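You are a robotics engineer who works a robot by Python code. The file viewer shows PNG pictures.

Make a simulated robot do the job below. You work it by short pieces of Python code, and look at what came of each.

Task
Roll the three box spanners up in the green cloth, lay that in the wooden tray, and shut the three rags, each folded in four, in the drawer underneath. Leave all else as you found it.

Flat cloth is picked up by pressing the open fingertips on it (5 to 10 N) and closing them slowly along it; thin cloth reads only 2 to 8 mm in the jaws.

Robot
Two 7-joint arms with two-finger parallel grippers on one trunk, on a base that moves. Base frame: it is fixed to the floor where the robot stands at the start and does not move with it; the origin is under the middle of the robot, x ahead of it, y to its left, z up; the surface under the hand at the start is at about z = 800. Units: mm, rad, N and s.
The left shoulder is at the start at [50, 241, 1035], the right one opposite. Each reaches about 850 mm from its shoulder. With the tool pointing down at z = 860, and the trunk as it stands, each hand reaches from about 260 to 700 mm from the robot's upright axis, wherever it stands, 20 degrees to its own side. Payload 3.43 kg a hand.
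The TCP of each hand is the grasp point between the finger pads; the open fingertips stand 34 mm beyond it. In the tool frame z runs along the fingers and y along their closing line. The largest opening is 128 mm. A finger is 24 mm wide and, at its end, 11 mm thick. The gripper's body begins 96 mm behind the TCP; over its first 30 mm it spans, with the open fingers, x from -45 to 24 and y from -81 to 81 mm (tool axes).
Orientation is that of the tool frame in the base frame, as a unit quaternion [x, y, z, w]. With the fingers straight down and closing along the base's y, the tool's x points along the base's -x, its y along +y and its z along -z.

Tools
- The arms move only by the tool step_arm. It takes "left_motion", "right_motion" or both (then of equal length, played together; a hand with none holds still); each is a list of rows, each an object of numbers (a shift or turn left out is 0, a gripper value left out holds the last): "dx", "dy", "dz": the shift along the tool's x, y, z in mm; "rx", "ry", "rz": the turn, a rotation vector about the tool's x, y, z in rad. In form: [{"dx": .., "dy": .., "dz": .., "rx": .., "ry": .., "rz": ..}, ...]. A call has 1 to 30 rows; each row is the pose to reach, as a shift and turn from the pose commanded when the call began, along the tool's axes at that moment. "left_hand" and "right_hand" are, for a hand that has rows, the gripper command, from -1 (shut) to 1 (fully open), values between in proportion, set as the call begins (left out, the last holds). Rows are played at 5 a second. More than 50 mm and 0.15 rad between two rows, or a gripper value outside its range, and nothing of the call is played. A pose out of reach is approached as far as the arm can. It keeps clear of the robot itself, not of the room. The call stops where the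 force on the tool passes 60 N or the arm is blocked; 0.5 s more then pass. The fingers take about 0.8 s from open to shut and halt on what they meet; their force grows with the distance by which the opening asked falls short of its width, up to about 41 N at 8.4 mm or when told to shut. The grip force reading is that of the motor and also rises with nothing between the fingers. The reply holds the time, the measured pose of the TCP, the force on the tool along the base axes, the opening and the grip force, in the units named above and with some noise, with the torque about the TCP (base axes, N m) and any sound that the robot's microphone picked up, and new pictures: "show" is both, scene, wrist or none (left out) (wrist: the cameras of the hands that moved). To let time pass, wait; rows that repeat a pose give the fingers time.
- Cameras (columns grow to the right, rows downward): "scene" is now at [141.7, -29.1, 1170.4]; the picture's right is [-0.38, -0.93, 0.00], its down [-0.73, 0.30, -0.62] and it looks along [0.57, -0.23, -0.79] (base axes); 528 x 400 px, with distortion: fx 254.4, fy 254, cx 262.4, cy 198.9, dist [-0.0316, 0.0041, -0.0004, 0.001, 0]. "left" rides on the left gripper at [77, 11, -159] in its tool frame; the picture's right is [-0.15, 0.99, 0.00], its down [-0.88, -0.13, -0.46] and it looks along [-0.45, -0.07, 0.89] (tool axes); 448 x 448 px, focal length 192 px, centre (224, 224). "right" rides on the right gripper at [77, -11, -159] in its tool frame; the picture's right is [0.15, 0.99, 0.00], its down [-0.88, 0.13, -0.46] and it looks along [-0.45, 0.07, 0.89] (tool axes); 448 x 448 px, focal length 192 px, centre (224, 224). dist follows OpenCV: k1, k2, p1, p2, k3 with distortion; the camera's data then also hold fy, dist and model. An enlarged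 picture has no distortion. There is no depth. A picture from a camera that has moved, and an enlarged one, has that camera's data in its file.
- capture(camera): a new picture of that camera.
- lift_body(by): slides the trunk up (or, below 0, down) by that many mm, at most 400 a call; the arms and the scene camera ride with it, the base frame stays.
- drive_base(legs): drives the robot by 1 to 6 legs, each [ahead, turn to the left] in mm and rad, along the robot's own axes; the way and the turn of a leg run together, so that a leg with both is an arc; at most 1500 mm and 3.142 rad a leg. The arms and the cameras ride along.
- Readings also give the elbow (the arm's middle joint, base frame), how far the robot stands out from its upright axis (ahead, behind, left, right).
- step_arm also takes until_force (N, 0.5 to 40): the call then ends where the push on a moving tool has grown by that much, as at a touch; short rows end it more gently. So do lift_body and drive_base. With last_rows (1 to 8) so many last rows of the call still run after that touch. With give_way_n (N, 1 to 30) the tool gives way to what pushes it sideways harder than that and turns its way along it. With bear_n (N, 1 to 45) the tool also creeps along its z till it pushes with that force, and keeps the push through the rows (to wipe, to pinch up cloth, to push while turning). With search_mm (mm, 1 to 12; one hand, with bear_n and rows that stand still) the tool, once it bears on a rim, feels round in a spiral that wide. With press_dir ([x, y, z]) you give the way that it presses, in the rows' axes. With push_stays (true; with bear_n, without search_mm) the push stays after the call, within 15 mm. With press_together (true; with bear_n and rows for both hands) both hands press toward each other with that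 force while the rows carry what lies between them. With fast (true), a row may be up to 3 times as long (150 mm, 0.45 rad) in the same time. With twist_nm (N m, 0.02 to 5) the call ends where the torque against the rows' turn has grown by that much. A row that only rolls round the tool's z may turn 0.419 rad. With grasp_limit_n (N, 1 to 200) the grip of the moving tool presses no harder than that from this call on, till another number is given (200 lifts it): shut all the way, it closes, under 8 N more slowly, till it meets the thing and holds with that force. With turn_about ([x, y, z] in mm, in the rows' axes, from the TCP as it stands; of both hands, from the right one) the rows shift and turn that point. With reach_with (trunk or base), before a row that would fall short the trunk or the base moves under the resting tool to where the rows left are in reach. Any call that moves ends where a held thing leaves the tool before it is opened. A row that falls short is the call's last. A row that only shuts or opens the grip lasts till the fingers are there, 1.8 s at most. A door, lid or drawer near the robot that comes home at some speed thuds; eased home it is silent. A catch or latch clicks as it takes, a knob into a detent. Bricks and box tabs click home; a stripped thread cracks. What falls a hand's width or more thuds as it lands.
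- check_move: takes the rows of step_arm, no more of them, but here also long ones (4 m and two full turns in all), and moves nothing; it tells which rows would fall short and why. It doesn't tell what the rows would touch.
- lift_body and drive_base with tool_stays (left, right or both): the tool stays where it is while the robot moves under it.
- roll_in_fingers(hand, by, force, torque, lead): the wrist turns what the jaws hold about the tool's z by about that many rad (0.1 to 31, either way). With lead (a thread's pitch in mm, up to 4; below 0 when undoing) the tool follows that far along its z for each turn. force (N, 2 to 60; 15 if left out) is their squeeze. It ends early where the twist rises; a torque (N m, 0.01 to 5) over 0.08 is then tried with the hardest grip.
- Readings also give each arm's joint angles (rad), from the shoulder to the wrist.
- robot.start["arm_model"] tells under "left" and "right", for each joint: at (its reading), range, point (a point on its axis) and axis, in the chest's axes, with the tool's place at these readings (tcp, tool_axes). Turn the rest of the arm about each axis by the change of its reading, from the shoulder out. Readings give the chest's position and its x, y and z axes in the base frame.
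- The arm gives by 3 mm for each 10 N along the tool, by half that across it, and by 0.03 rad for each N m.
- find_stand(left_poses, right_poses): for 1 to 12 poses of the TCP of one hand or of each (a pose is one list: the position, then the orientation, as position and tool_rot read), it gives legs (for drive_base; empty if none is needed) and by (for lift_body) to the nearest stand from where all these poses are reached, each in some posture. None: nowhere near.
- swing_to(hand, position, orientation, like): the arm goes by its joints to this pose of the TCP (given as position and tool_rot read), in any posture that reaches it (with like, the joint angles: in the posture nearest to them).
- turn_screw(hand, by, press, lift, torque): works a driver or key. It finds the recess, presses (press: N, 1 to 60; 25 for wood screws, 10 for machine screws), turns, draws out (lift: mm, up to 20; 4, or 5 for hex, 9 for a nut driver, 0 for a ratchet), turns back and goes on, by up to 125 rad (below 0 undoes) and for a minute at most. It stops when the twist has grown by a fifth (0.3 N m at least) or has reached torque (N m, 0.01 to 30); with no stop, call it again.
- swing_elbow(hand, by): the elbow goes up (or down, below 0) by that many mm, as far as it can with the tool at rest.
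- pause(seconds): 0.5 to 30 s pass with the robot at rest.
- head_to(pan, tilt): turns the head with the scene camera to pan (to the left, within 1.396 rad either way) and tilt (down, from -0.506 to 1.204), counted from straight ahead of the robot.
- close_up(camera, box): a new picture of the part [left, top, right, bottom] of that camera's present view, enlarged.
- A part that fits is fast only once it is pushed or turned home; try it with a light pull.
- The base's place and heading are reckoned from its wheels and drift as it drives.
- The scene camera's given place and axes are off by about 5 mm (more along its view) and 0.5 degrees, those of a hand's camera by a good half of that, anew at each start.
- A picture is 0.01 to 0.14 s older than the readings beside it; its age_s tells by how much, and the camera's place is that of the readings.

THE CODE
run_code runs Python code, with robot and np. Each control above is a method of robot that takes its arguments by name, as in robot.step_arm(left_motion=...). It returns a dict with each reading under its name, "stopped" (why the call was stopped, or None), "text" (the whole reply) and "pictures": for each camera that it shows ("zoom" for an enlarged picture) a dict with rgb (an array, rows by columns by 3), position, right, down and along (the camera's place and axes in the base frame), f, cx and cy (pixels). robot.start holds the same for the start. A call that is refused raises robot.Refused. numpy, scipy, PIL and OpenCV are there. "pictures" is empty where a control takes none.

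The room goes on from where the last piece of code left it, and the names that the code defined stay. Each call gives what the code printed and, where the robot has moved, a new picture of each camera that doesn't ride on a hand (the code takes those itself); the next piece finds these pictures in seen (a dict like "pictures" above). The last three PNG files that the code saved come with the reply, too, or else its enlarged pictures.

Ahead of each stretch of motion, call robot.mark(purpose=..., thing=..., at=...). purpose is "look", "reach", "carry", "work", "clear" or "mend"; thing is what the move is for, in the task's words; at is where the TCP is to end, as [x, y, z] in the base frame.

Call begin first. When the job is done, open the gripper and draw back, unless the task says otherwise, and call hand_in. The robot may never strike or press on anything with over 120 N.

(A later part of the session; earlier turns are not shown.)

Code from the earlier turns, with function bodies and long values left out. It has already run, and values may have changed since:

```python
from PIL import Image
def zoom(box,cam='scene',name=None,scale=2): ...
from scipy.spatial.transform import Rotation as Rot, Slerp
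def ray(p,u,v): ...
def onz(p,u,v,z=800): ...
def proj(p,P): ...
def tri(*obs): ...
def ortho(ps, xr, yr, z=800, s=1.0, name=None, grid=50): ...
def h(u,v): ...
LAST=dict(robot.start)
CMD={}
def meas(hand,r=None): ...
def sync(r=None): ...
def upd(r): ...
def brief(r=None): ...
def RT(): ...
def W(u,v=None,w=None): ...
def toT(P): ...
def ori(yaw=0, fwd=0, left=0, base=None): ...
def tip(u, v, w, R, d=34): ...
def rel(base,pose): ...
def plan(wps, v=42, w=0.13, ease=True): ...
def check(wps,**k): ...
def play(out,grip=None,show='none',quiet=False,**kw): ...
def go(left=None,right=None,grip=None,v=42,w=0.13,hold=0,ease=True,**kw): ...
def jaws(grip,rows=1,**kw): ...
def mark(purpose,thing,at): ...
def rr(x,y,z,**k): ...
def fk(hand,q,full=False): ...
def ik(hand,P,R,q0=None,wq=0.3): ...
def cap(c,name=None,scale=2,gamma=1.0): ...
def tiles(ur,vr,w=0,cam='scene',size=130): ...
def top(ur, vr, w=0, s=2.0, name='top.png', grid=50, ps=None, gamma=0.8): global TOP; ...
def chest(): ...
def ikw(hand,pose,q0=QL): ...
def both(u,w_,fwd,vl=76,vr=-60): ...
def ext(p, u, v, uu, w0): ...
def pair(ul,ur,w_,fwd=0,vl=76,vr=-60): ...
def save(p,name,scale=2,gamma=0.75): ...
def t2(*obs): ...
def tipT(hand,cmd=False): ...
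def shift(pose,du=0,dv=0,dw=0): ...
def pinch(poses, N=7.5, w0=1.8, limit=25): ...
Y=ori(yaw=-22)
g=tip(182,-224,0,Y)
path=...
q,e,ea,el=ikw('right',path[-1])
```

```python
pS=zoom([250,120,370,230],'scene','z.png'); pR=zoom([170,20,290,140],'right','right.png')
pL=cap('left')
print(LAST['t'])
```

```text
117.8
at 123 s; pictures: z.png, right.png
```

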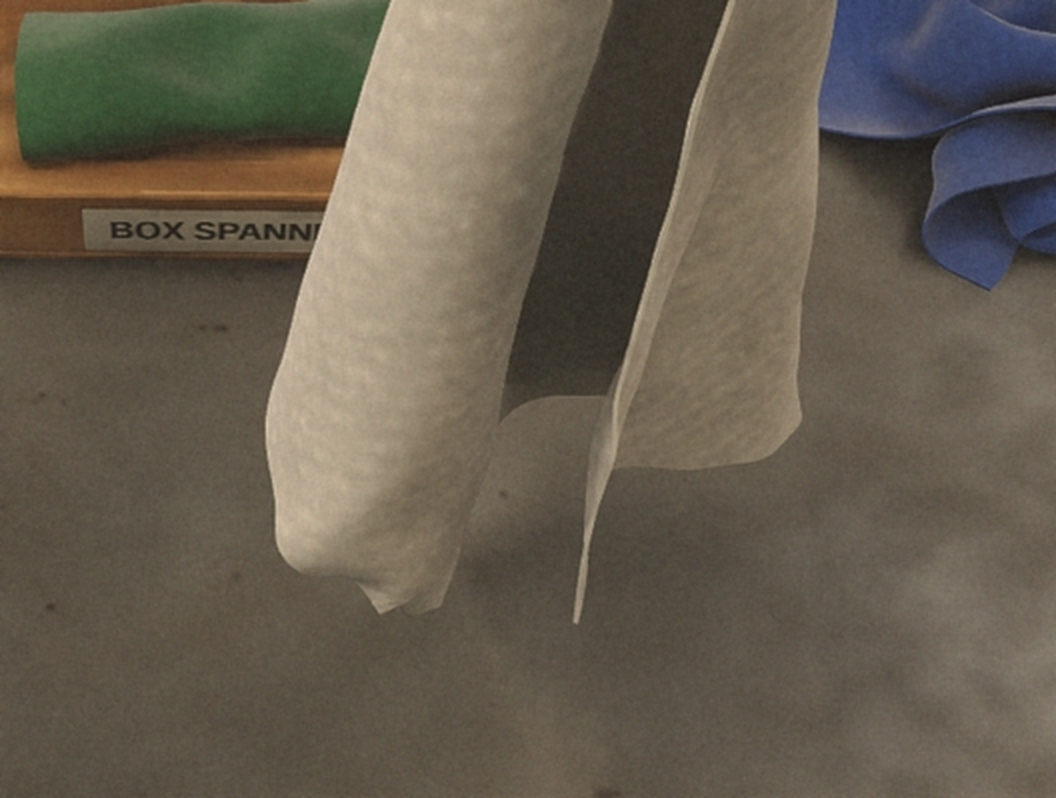

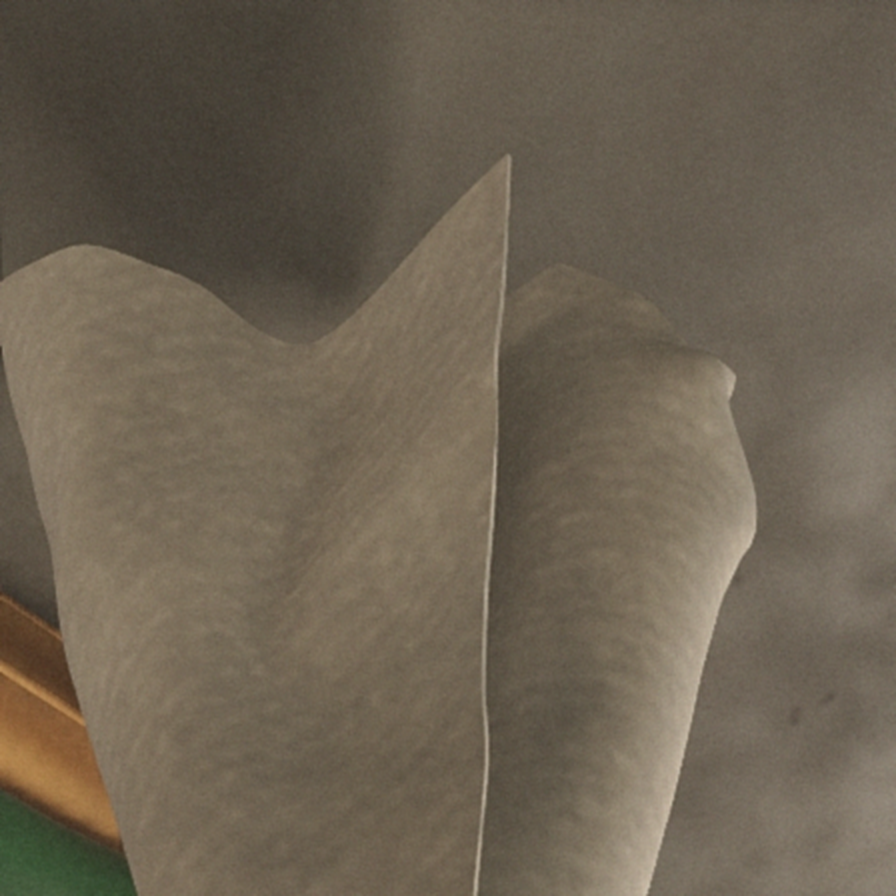

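```python
print('corner',t2((pS,577,624),(pR,509,155)))
print('valley',t2((pS,618,467),(pR,305,345)))
print('outer fold',t2((pS,790,435),(pR,80,245)))
print('bottom',t2((pS,425,612),(pR,560,265)))
print('held',tipT('right'))
pS2=zoom([250,120,370,230],'scene'); pR2=zoom([170,20,290,140],'right')
Image.fromarray(np.vstack([np.hstack([pS['rgb'],pS2['rgb']])[:, :896],np.hstack([pR['rgb'],pR2['rgb']])])).save('z.png')
```

```text
corner (array([160. , -92.1,  88.6]), array([0.8, 0.8]))
valley (array([ 215.2, -108.3,   89.5]), array([2.3, 2.3]))
outer fold (array([ 230.5, -160.6,   88.3]), array([3.8, 3.8]))
bottom (array([178.8, -56.8,  56.4]), array([3.3, 3.3]))
held [199.1 -89.4 390.6]
at 126 s; pictures: z.png
```

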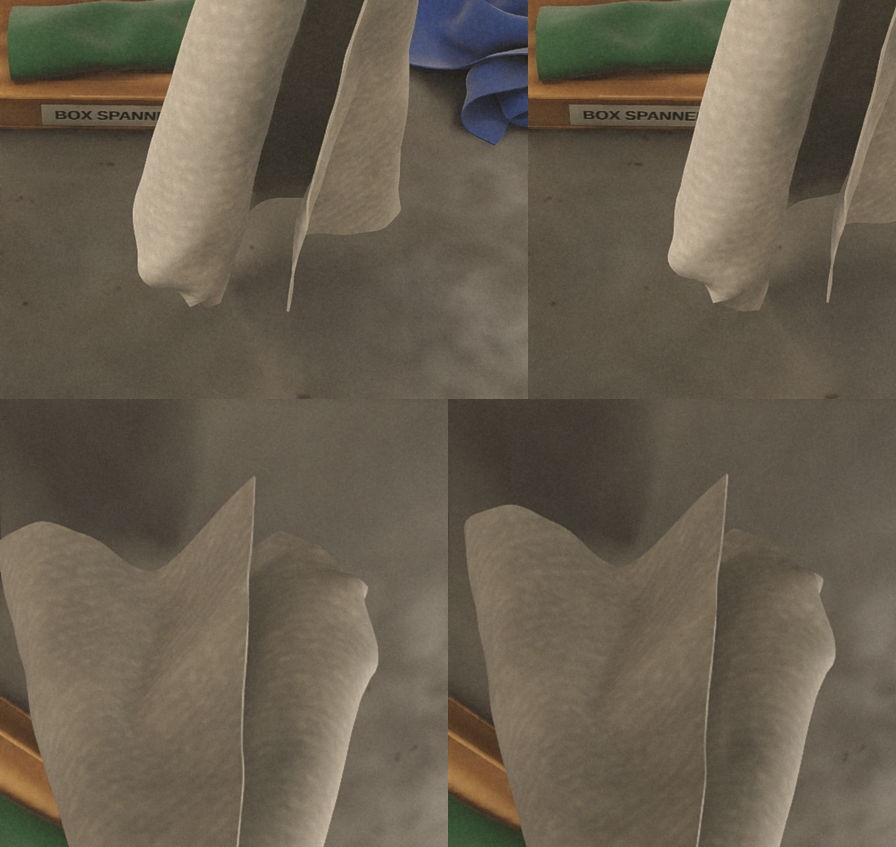

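```python
def frame(z,x):
    z=np.array(z,float); z/=np.linalg.norm(z); x=np.array(x,float); x-=z*(x@z); x/=np.linalg.norm(x)
    return RT()*Rot.from_matrix(np.stack([x,np.cross(z,x),z],1))
def side(az,down):
    # fingers point along azimuth az (deg, 0=+u, -90=-v), 'down' below level, camera on top
    a,d=np.radians([az,down]); return frame([np.cos(a)*np.cos(d),np.sin(a)*np.cos(d),-np.sin(d)],[0,0,1])
GR=side(-90,15)
wr=[tip(200,-80,400,ori(yaw=-55,fwd=22,left=18))]
wl=[tip(195,70,112,side(-90,18))]
print(check({'left':wl+[tip(195,-60,112,GR)],'right':wr*2}))
mark('reach','white rag',wl[0][0])
r=go(left=wl,right=wr,grip={'left':40},w=0.09)
```

```text
every row is in reach
t 132.8 stopped None
  left T [194.3 103.1 122.4] F [0.3, 0.5, -2.1] open 40.1 gf 0.0 J [0.92, 0.92, -1.31, 1.61, 2.54, -0.88, 1.5]
  right T [186.8 -89.8 429.5] F [0.5, -0.5, 0.0] open 2.0 gf 25.4 J [2.08, 0.75, -1.35, 1.92, 1.85, -1.54, 2.24]
at 133 s; pictures: scene
```

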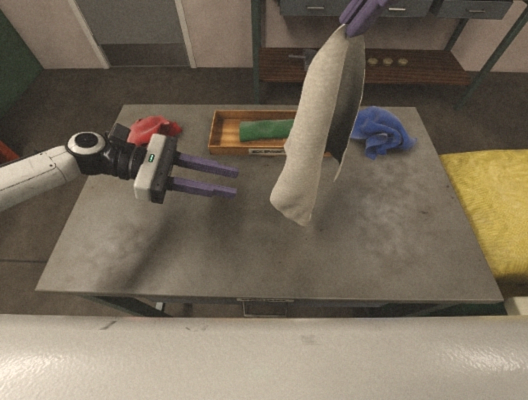

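```python
pL=cap('left','left.png'); pS=zoom([230,90,390,230],'scene','z.png'); pR=cap('right','right.png')
```

```text
at 134 s; pictures: left.png, z.png, right.png
```

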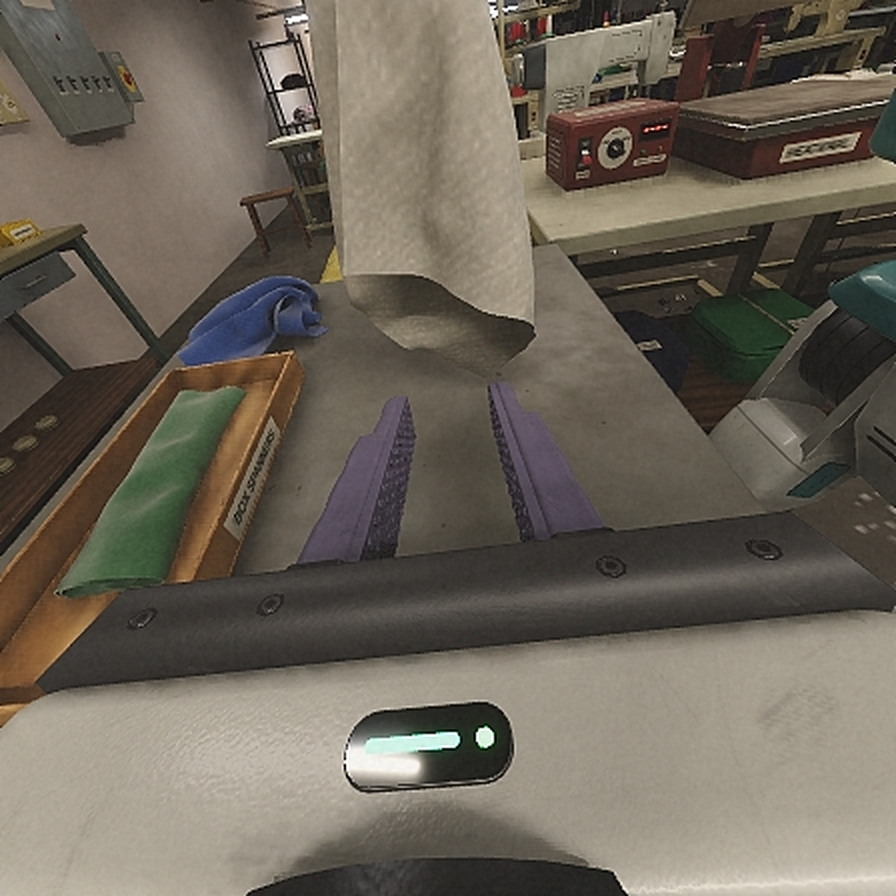

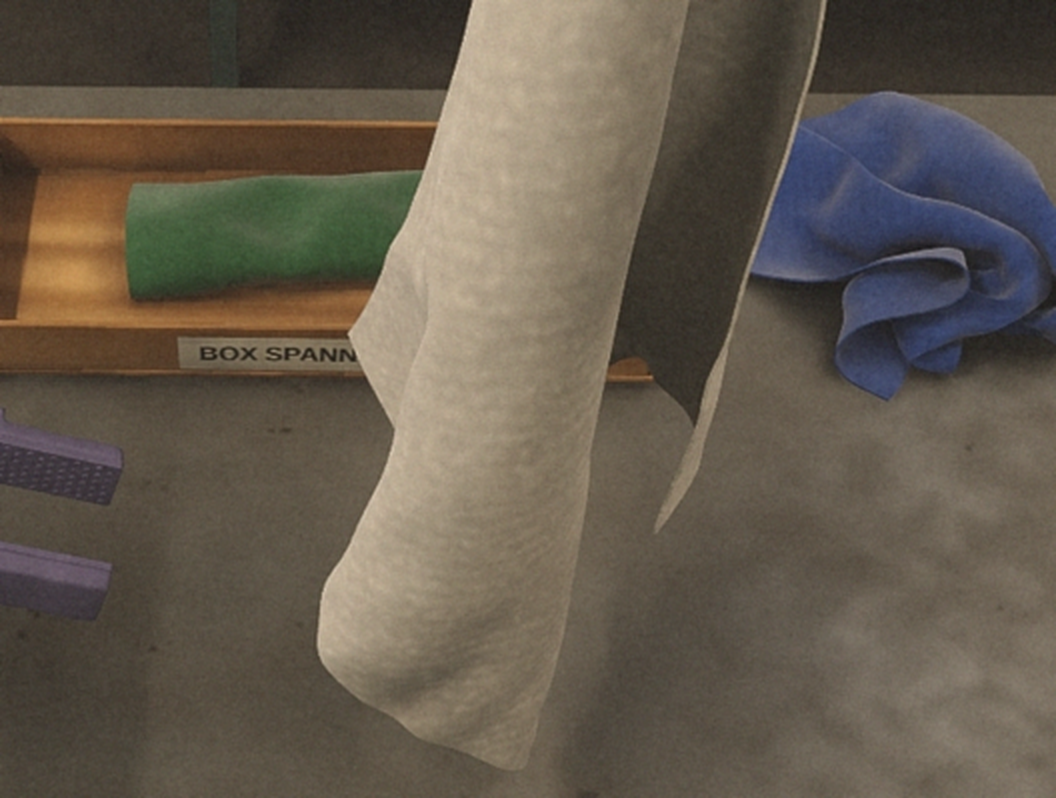

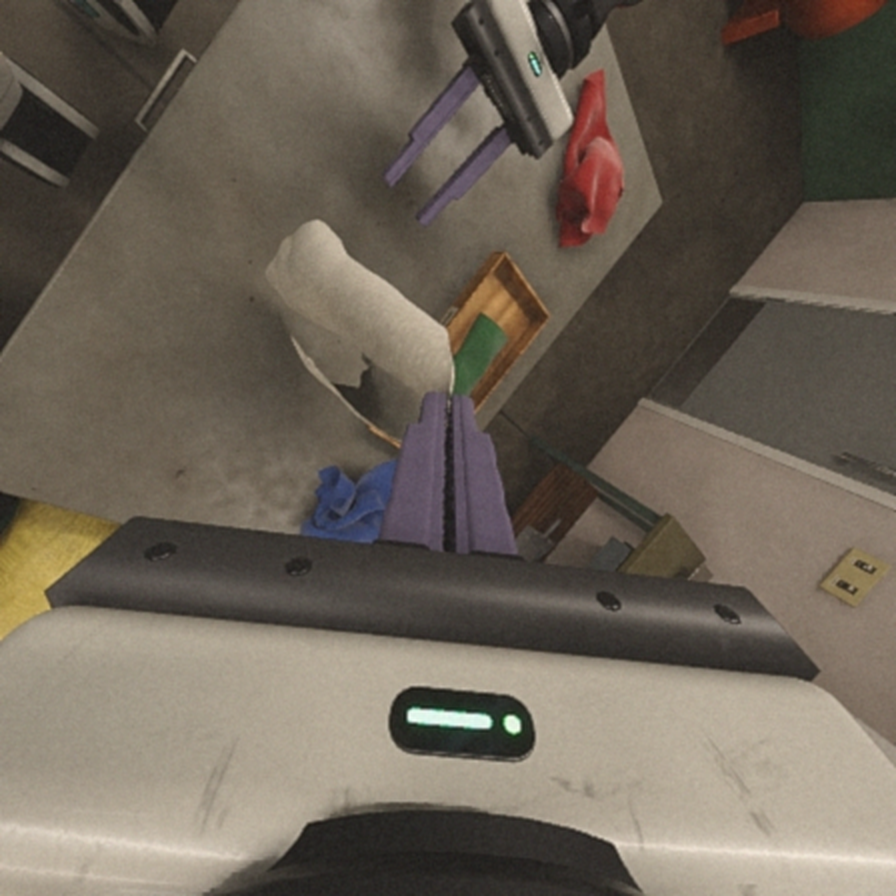

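```python
pL=zoom([130,60,290,220],'left','left.png'); pS=zoom([250,110,370,230],'scene','z.png'); pL2=zoom([130,60,290,220],'left'); pR=zoom([120,95,250,240],'right','right.png')
```

```text
at 136 s; pictures: left.png, z.png, right.png
```

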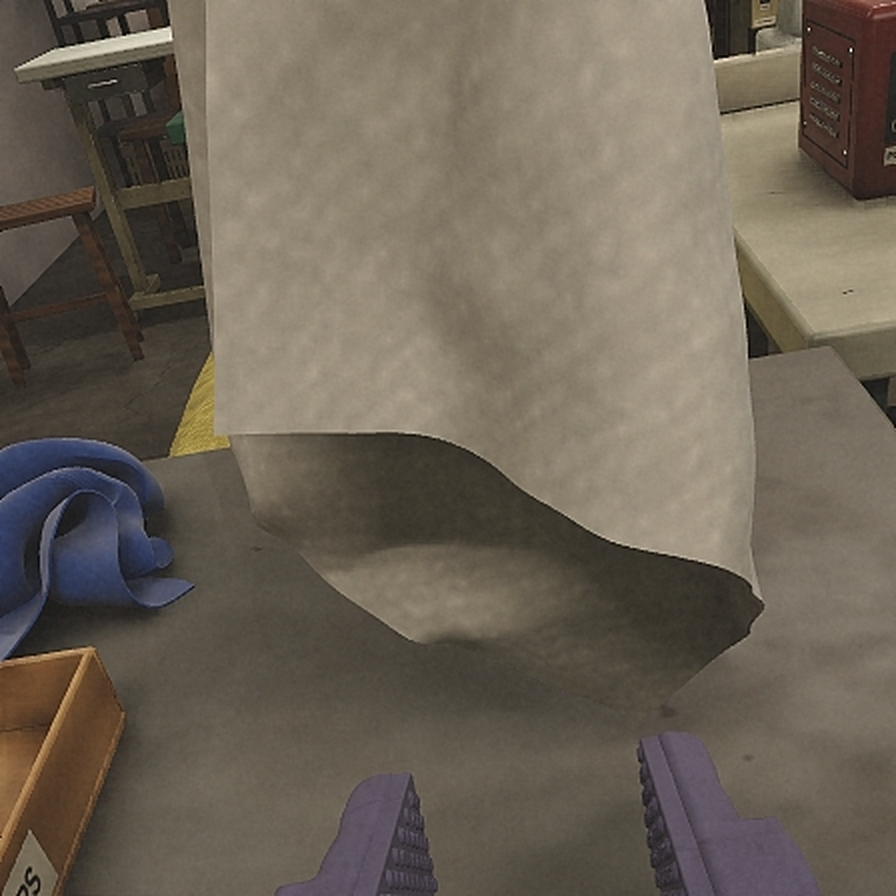

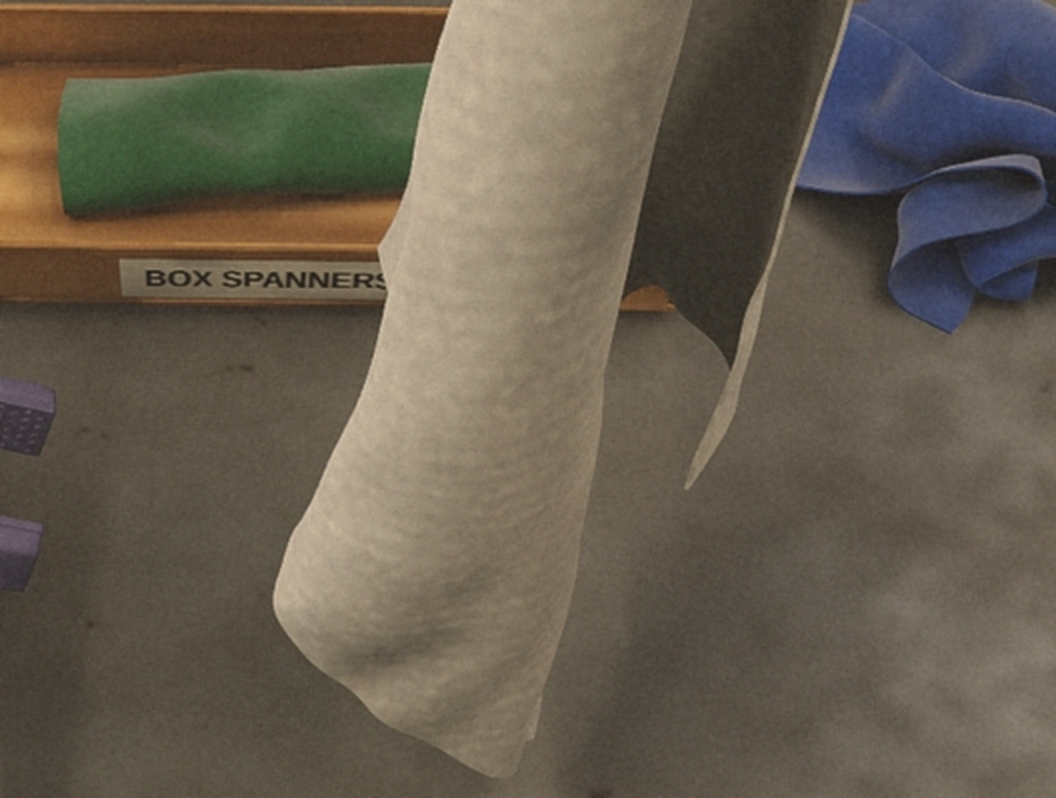

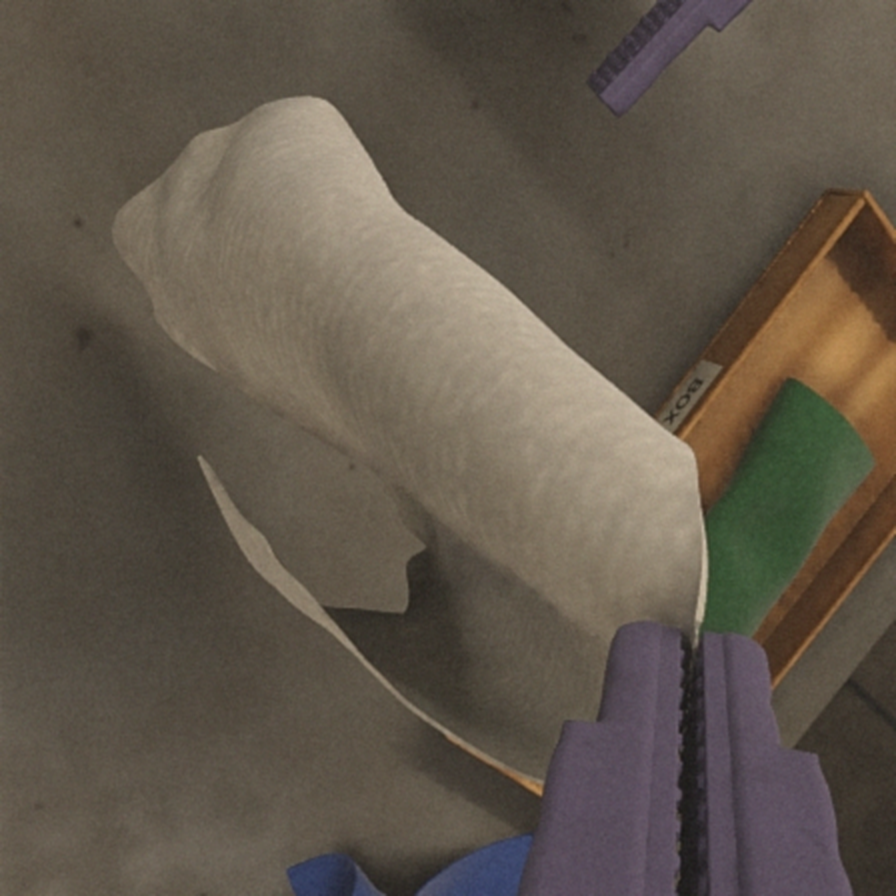

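```python
print('corner2',t2((pL,215,434),(pS,378,245)))
print('corner1',t2((pS,688,490),(pR,199,456)))
print('bottom',t2((pL,655,715),(pS,505,778),(pR,114,235)))
print('bulge',t2((pS,275,600),(pR,315,97)))
Image.fromarray(np.hstack([pL['rgb'],pL2['rgb']])).save('z.png')
print(tipT('right'),toT(pL['position']))
```

```text
corner2 (array([256.4, -31. , 156.2]), array([0.5, 0.5]))
corner1 (array([ 173.7, -115.4,  146.4]), array([0.2, 0.2]))
bottom (array([143.5, -78.1,  25.4]), array([10.7,  2.1, 11.1]))
bulge (array([144. ,  -2. , 130.7]), array([1., 1.]))
[199.3 -79.4 399.7] [184.  230.4 244.5]
at 136 s; pictures: z.png
```

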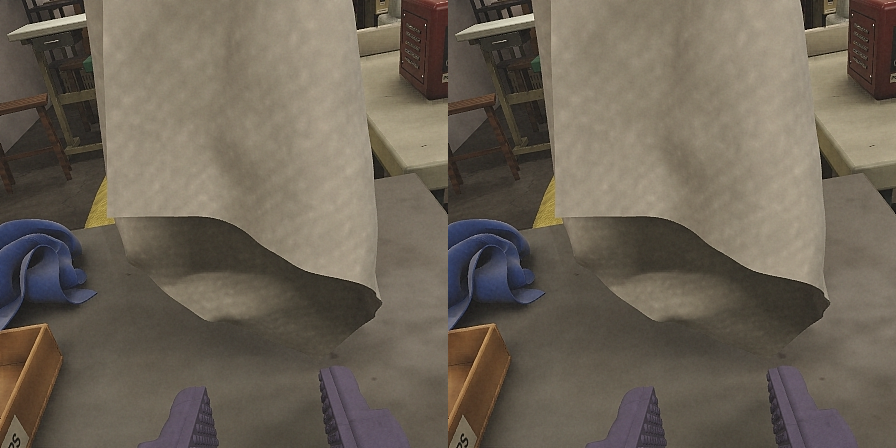

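```python
def edgept(pa,a1,a2,pb,b):
    o,d1=ray(pa,*h(*a1)); _,d2=ray(pa,*h(*a2)); n=np.cross(d1,d2); ob,db=ray(pb,*h(*b)); return toT(ob+db*((o-ob)@n)/(db@n))
print(edgept(pS,(378,245),(389,288),pL,(300,434)),edgept(pS,(378,245),(389,288),pL,(380,433)))
print(edgept(pS,(378,245),(406,200),pL,(213,340)))
def spin(pose,deg,u=None,v=None,w_=None):
    R=Rot.from_euler('z',deg,degrees=True)*pose[1]; t=toT(pose[0]+pose[1].apply([0,0,34]))
    return tip(t[0] if u is None else u,t[1] if v is None else v,t[2] if w_ is None else w_,R)
for d in (60,80,100):
    q,e,ea,el=ikw('right',spin(CMD['right'],d,170,-90,380),np.array(LAST['right_joint angles'])); print(d,np.round(q,2).tolist(),round(e,1),round(ea,3),el)
for az in (-90,-105,-120):
    q,e,ea,el=ikw('left',tip(175,-35,150,side(az,15)),np.array(LAST['left_joint angles'])); print(az,np.round(q,2).tolist(),round(e,1),round(ea,3),el)
```

```text
[238.  -34.8 152.1] [219.8 -38.8 148. ]
[251.5 -35.6 174.8]
60 [1.94, 0.78, -1.36, 1.66, 2.23, -1.62, 0.99] 0.0 0.0 [  28.5 -432.6  485.1]
80 [1.97, 0.67, -1.44, 1.47, 2.32, -1.74, 0.59] 0.0 0.0 [  46.3 -404.7  496.8]
100 [2.01, 0.54, -1.56, 1.28, 2.4, -1.88, 0.2] 0.0 0.0 [  61.7 -367.5  514.5]
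-90 [0.49, 0.53, -0.67, 1.77, 1.81, -1.02, 2.04] 0.0 0.0 [-63.5 399.7 162.5]
-105 [0.69, 0.44, -0.75, 1.47, 2.0, -1.3, 1.83] 0.0 0.0 [-11.9 373.3 184.5]
-120 [0.92, 0.31, -0.93, 1.1, 2.15, -1.55, 1.61] 0.0 0.0 [ 41.3 334.7 223.8]
at 136 s; pictures: none, as the robot has not moved
```

```python
pr=spin(CMD['right'],65,185,-85,400); pl=tip(182,42,176,side(-105,15))
print(check({'left':[pl],'right':[pr]}))
mark('reach','white rag',pl[0])
r=go(left=pl,right=pr,w=0.075,grip={'left':44})
```

```text
every row is in reach
t 139.9 stopped None
  left T [190.   74.  184.9] F [-0.8, 1.2, -2.0] open 44.2 gf 0.0 J [1.02, 0.77, -1.23, 1.48, 2.52, -1.18, 1.58]
  right T [ 188.5 -100.1  430. ] F [-0.5, 1.8, 0.6] open 2.0 gf 26.2 J [1.84, 0.66, -1.18, 1.5, 2.15, -1.78, 0.94]
at 140 s; pictures: scene
```

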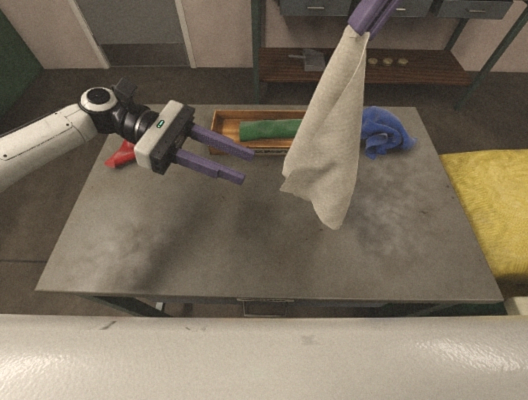

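```python
pL=zoom([130,70,310,250],'left','left.png'); pS=zoom([225,125,365,230],'scene','z.png'); pR=cap('right','right.png')
```

```text
at 142 s; pictures: left.png, z.png, right.png
```

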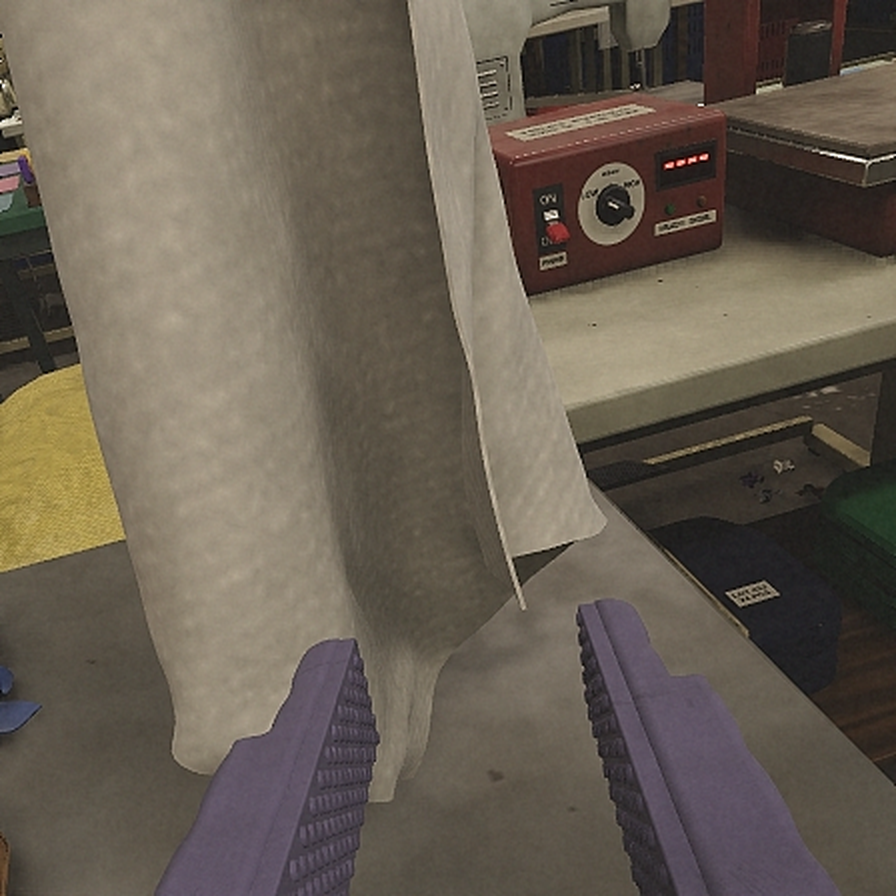

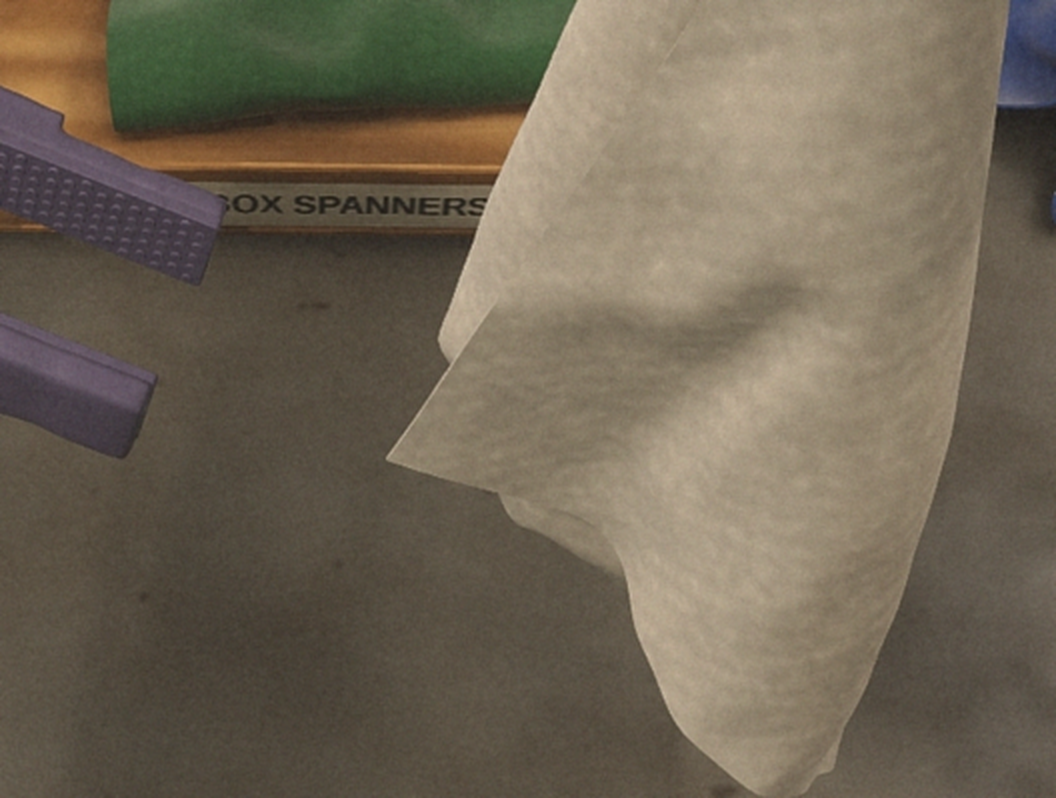

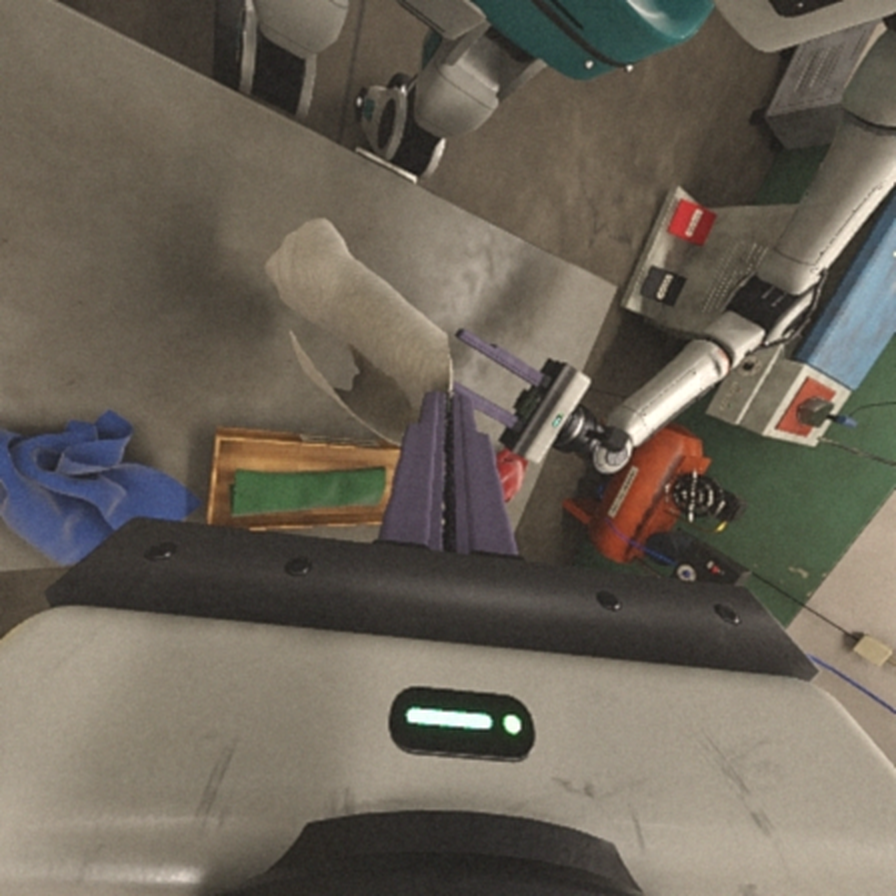

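```python
c,res=t2((pL,523,609),(pS,387,459)); print(c,res)
print(edgept(pS,(387,459),(497,303),pL,(505,545)),edgept(pS,(387,459),(497,303),pL,(488,475)))
pL2=zoom([130,70,310,250],'left'); pS2=zoom([225,125,365,230],'scene')
Image.fromarray(np.hstack([pL2['rgb'][:399],pS2['rgb']])).resize((1952,798)).save('z.png')
```

```text
[155.7  -6.8 158.7] [2. 2.]
[155.3 -12.2 174.2] [155.7 -18.6 191.3]
at 143 s; pictures: z.png
```

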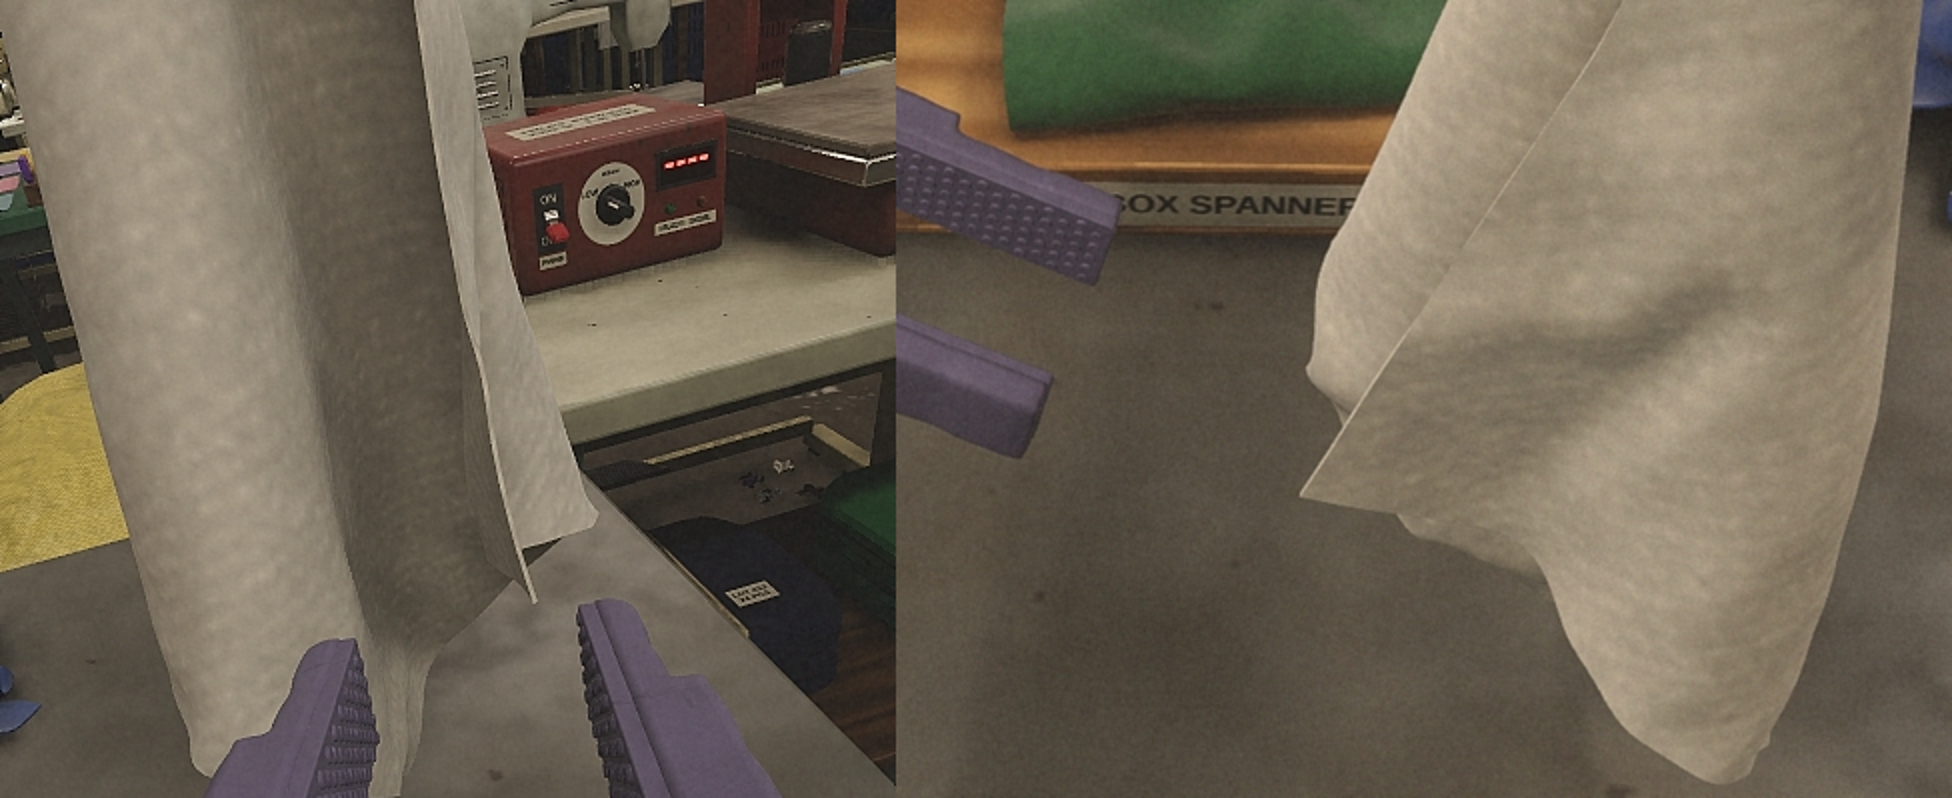

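```python
G=side(-103,15)
mark('reach','white rag',tip(149,-31,166,G)[0])
r=go(left=[tip(160,15,175,G),tip(149,-31,166,G)],v=[22,16],quiet=True)
r=jaws({'left':0},grasp_limit_n=200)
pL=zoom([130,70,310,250],'left','left.png'); pS=zoom([225,125,365,230],'scene','z.png')
```

```text
t 145.3 stopped None
  left T [155.7   1.3 174.2] F [-0.4, 0.7, -1.1] open 2.0 gf 40.6 J [0.98, 0.71, -1.27, 1.66, 2.42, -0.93, 1.69]
  right T [ 188.6 -100.1  429.9] F [-0.9, 1.3, 0.2] open 2.0 gf 25.0 J [1.84, 0.66, -1.18, 1.49, 2.16, -1.78, 0.93]
at 146 s; pictures: scene, left.png, z.png
```

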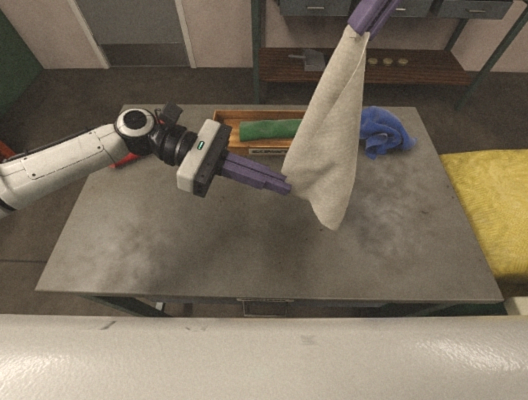

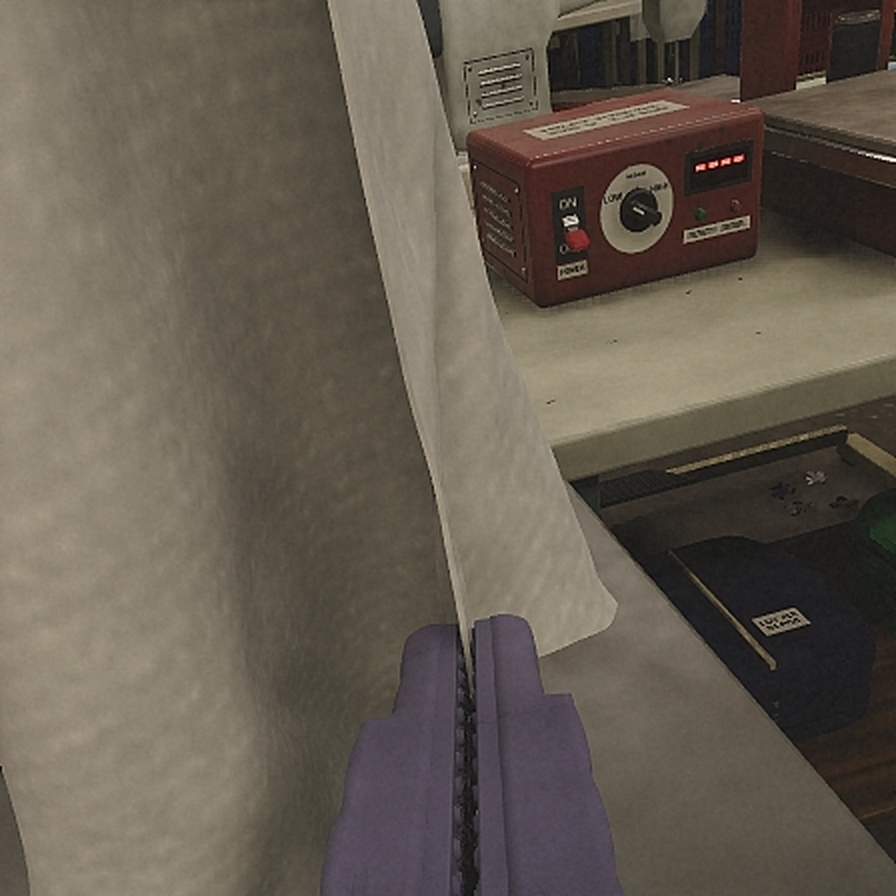

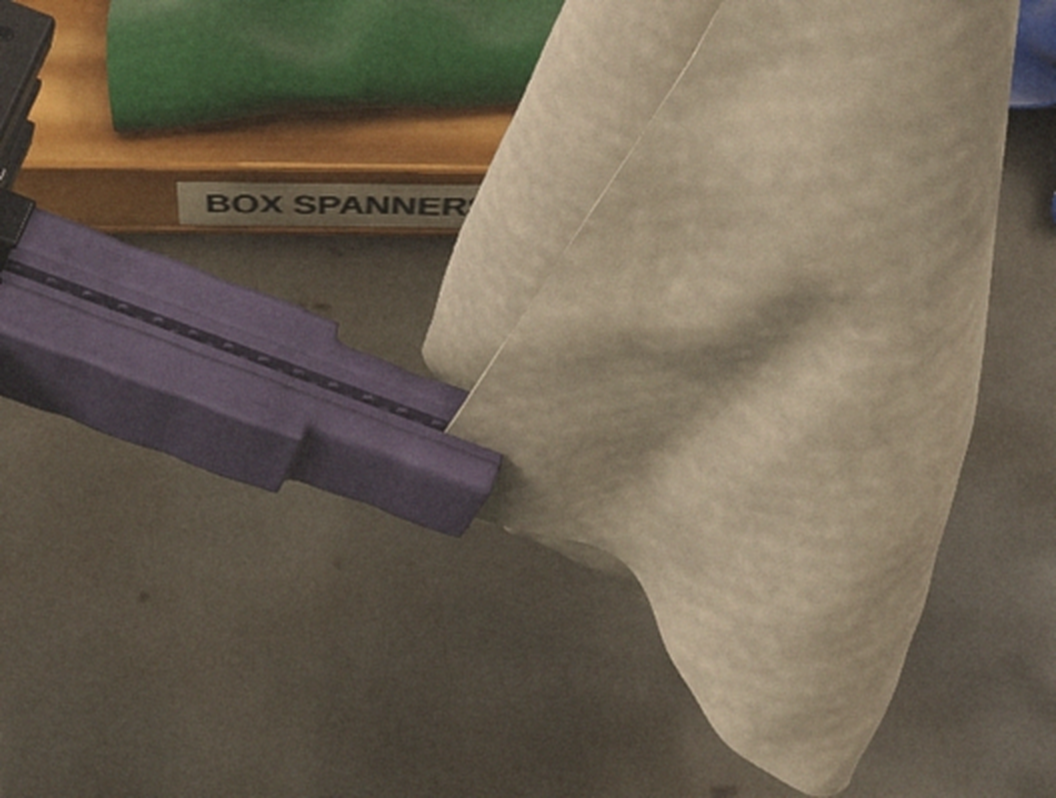

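```python
def hold2(u,w_,vc,sep,fwd=0,yl=85,yr=105,ll=-10,lr=0,du=0):
    return tip(u+du,vc+sep/2,w_,ori(yaw=yl,fwd=fwd,left=ll)),tip(u,vc-sep/2,w_,ori(yaw=yr,fwd=fwd,left=lr))
a,b=hold2(85,285,-300,230)
wl=[tip(125,-110,235,ori(yaw=83,left=-42)),a]; wr=[tip(140,-290,360,ori(yaw=55,left=12)),b]
seq=[hold2(85,245,-300,230),hold2(160,220,-300,230),hold2(265,115,-300,230),hold2(200,90,-300,230,fwd=20),hold2(150,10,-300,230,fwd=35)]
print(check({'left':wl+[q[0] for q in seq],'right':wr+[q[1] for q in seq]}))
ql=np.array(LAST['left_joint angles']); qr=np.array(LAST['right_joint angles'])
for x,y in [(a,b)]+seq:
    ql,e,_,el=ikw('left',x,ql); qr,e2,_,er=ikw('right',y,qr); print(np.round(ql,2).tolist(),round(e,1),el,np.round(qr,2).tolist(),round(e2,1))
```

```text
left hand would fall short: row 19, 20, 21, 22, 23, 26, 27, 28 (row 19: the arm would meet the robot's body; short by 30.0 mm and 0.0 rad; another posture of the arm reaches the last pose; with reach_with the robot looks for a place from which the rows are in reach)
[2.16, -0.25, -1.65, 1.32, 2.19, -1.33, 2.98] 0.0 [ 46.8 160.  558.1] [2.52, 1.5, -2.01, 1.98, 1.85, -2.01, -1.28] 0.0
[2.12, -0.25, -1.72, 1.38, 2.16, -1.24, 3.0] 0.0 [ 53.4 158.8 546.6] [1.41, 1.56, -0.99, 2.04, 1.77, -1.94, -1.29] 0.0
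[1.86, -0.28, -1.63, 1.12, 1.92, -1.4, 2.85] 0.0 [ 80.  151.7 479.7] [1.87, 1.37, -1.61, 1.81, 1.69, -1.8, -1.36] 0.0
[1.53, -0.4, -1.57, 0.63, 1.63, -1.37, 2.48] 6.6 [ 77.9 116.7 385.8] [1.56, 1.09, -1.59, 1.4, 1.57, -1.54, -1.5] 0.0
[1.11, -0.29, -1.29, 1.35, 0.7, -1.62, 2.91] 0.0 [ 63.2 150.  270.1] [0.57, 1.55, -0.74, 2.04, 1.3, -1.13, -1.27] 0.0
[0.34, -0.35, -1.18, 1.52, -0.31, -1.57, 2.63] 0.0 [-97.9 127.7 130.3] [0.22, 1.76, -1.02, 2.21, 0.32, -0.5, -0.43] 0.0
at 147 s; pictures: scene
```

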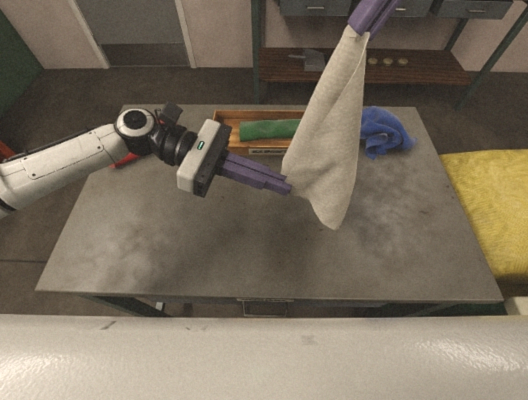

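```python
VC=-40
H=lambda u,w_,fwd=0,sep=232,**k: hold2(u,w_,VC,sep,fwd=fwd,**{**dict(yl=72,yr=105,ll=-6,lr=6),**k})
a,b=H(110,290)
wl=[tip(135,35,225,ori(yaw=76,left=-42)),a]; wr=[tip(145,-130,355,ori(yaw=55,left=16)),b]
seq=[H(110,240),H(180,220,yl=80),H(290,115,yl=88),H(230,85,20,yl=88),H(175,10,35,yl=88)]
print(check({'left':wl+[q[0] for q in seq],'right':wr+[q[1] for q in seq]}))
ql=np.array(LAST['left_joint angles']); qr=np.array(LAST['right_joint angles'])
for x,y in [(a,b)]+seq:
    ql,e,_,el=ikw('left',x,ql); qr,e2,_,er=ikw('right',y,qr); print(np.round(ql,2).tolist(),round(e,1),el,np.round(qr,2).tolist(),round(e2,1))
o=plan({'left':wl,'right':wr},v=30,w=0.1)
print([round(np.linalg.norm((l[0]+l[1].apply([0,0,34]))-(r_[0]+r_[1].apply([0,0,34])))) for l,r_ in zip(o['left'],o['right'])])
```

```text
every row is in reach
[2.17, 0.52, -1.71, 1.93, 2.14, -1.46, 2.6] 0.0 [ 25.  392.6 552. ] [2.1, 0.89, -1.61, 2.07, 2.08, -1.63, -0.6] 0.0
[2.08, 0.53, -1.75, 2.0, 2.03, -1.37, 2.64] 0.0 [ 37.8 395.4 528.5] [1.98, 0.92, -1.63, 2.15, 1.95, -1.56, -0.57] 0.0
[1.96, 0.47, -1.76, 1.76, 1.95, -1.41, 2.61] 0.0 [ 59.5 379.4 501.1] [1.89, 0.83, -1.67, 1.91, 1.87, -1.54, -0.73] 0.0
[1.59, 0.32, -1.64, 1.28, 1.67, -1.43, 2.47] 0.0 [ 96.5 333.8 399.6] [1.57, 0.63, -1.62, 1.44, 1.65, -1.45, -1.0] 0.0
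[1.01, 0.46, -1.14, 1.95, 0.85, -1.68, 2.77] 0.0 [ 42.2 375.7 252.1] [1.36, 0.9, -1.53, 2.1, 1.09, -1.32, -0.57] 0.0
[-0.02, 0.07, -0.63, 2.19, -0.22, -1.57, 2.1] 0.0 [-192.5  258.5   85.7] [0.61, 0.95, -1.25, 2.34, 0.28, -1.34, -0.45] 0.0
[239, 232, 227, 222, 218, 216, 213, 212, 211, 210, 210, 211, 213, 215, 219, 222, 226, 230, 232]
at 147 s; pictures: scene
```

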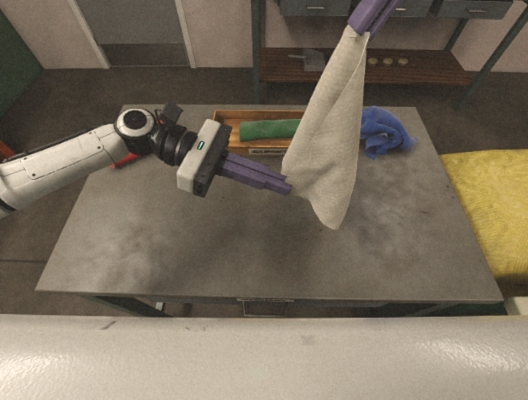

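```python
mark('work','white rag',a[0])
r=go(left=wl,right=wr,v=30,w=0.1)
pS=zoom([150,60,430,290],'scene','z.png'); pL=cap('left','left.png'); pR=cap('right','right.png')
```

```text
t 150.8 stopped None
  left T [110.4  78.8 323.7] F [-0.5, -1.3, -1.1] open 2.0 gf 41.8 J [2.0, 0.52, -1.5, 1.92, 2.03, -1.6, 2.67]
  right T [ 110.1 -159.4  323.5] F [-0.2, 2.7, 1.2] open 2.0 gf 25.6 J [1.75, 0.85, -1.2, 2.07, 1.96, -1.84, -0.49]
at 152 s; pictures: scene, z.png, left.png, right.png
```

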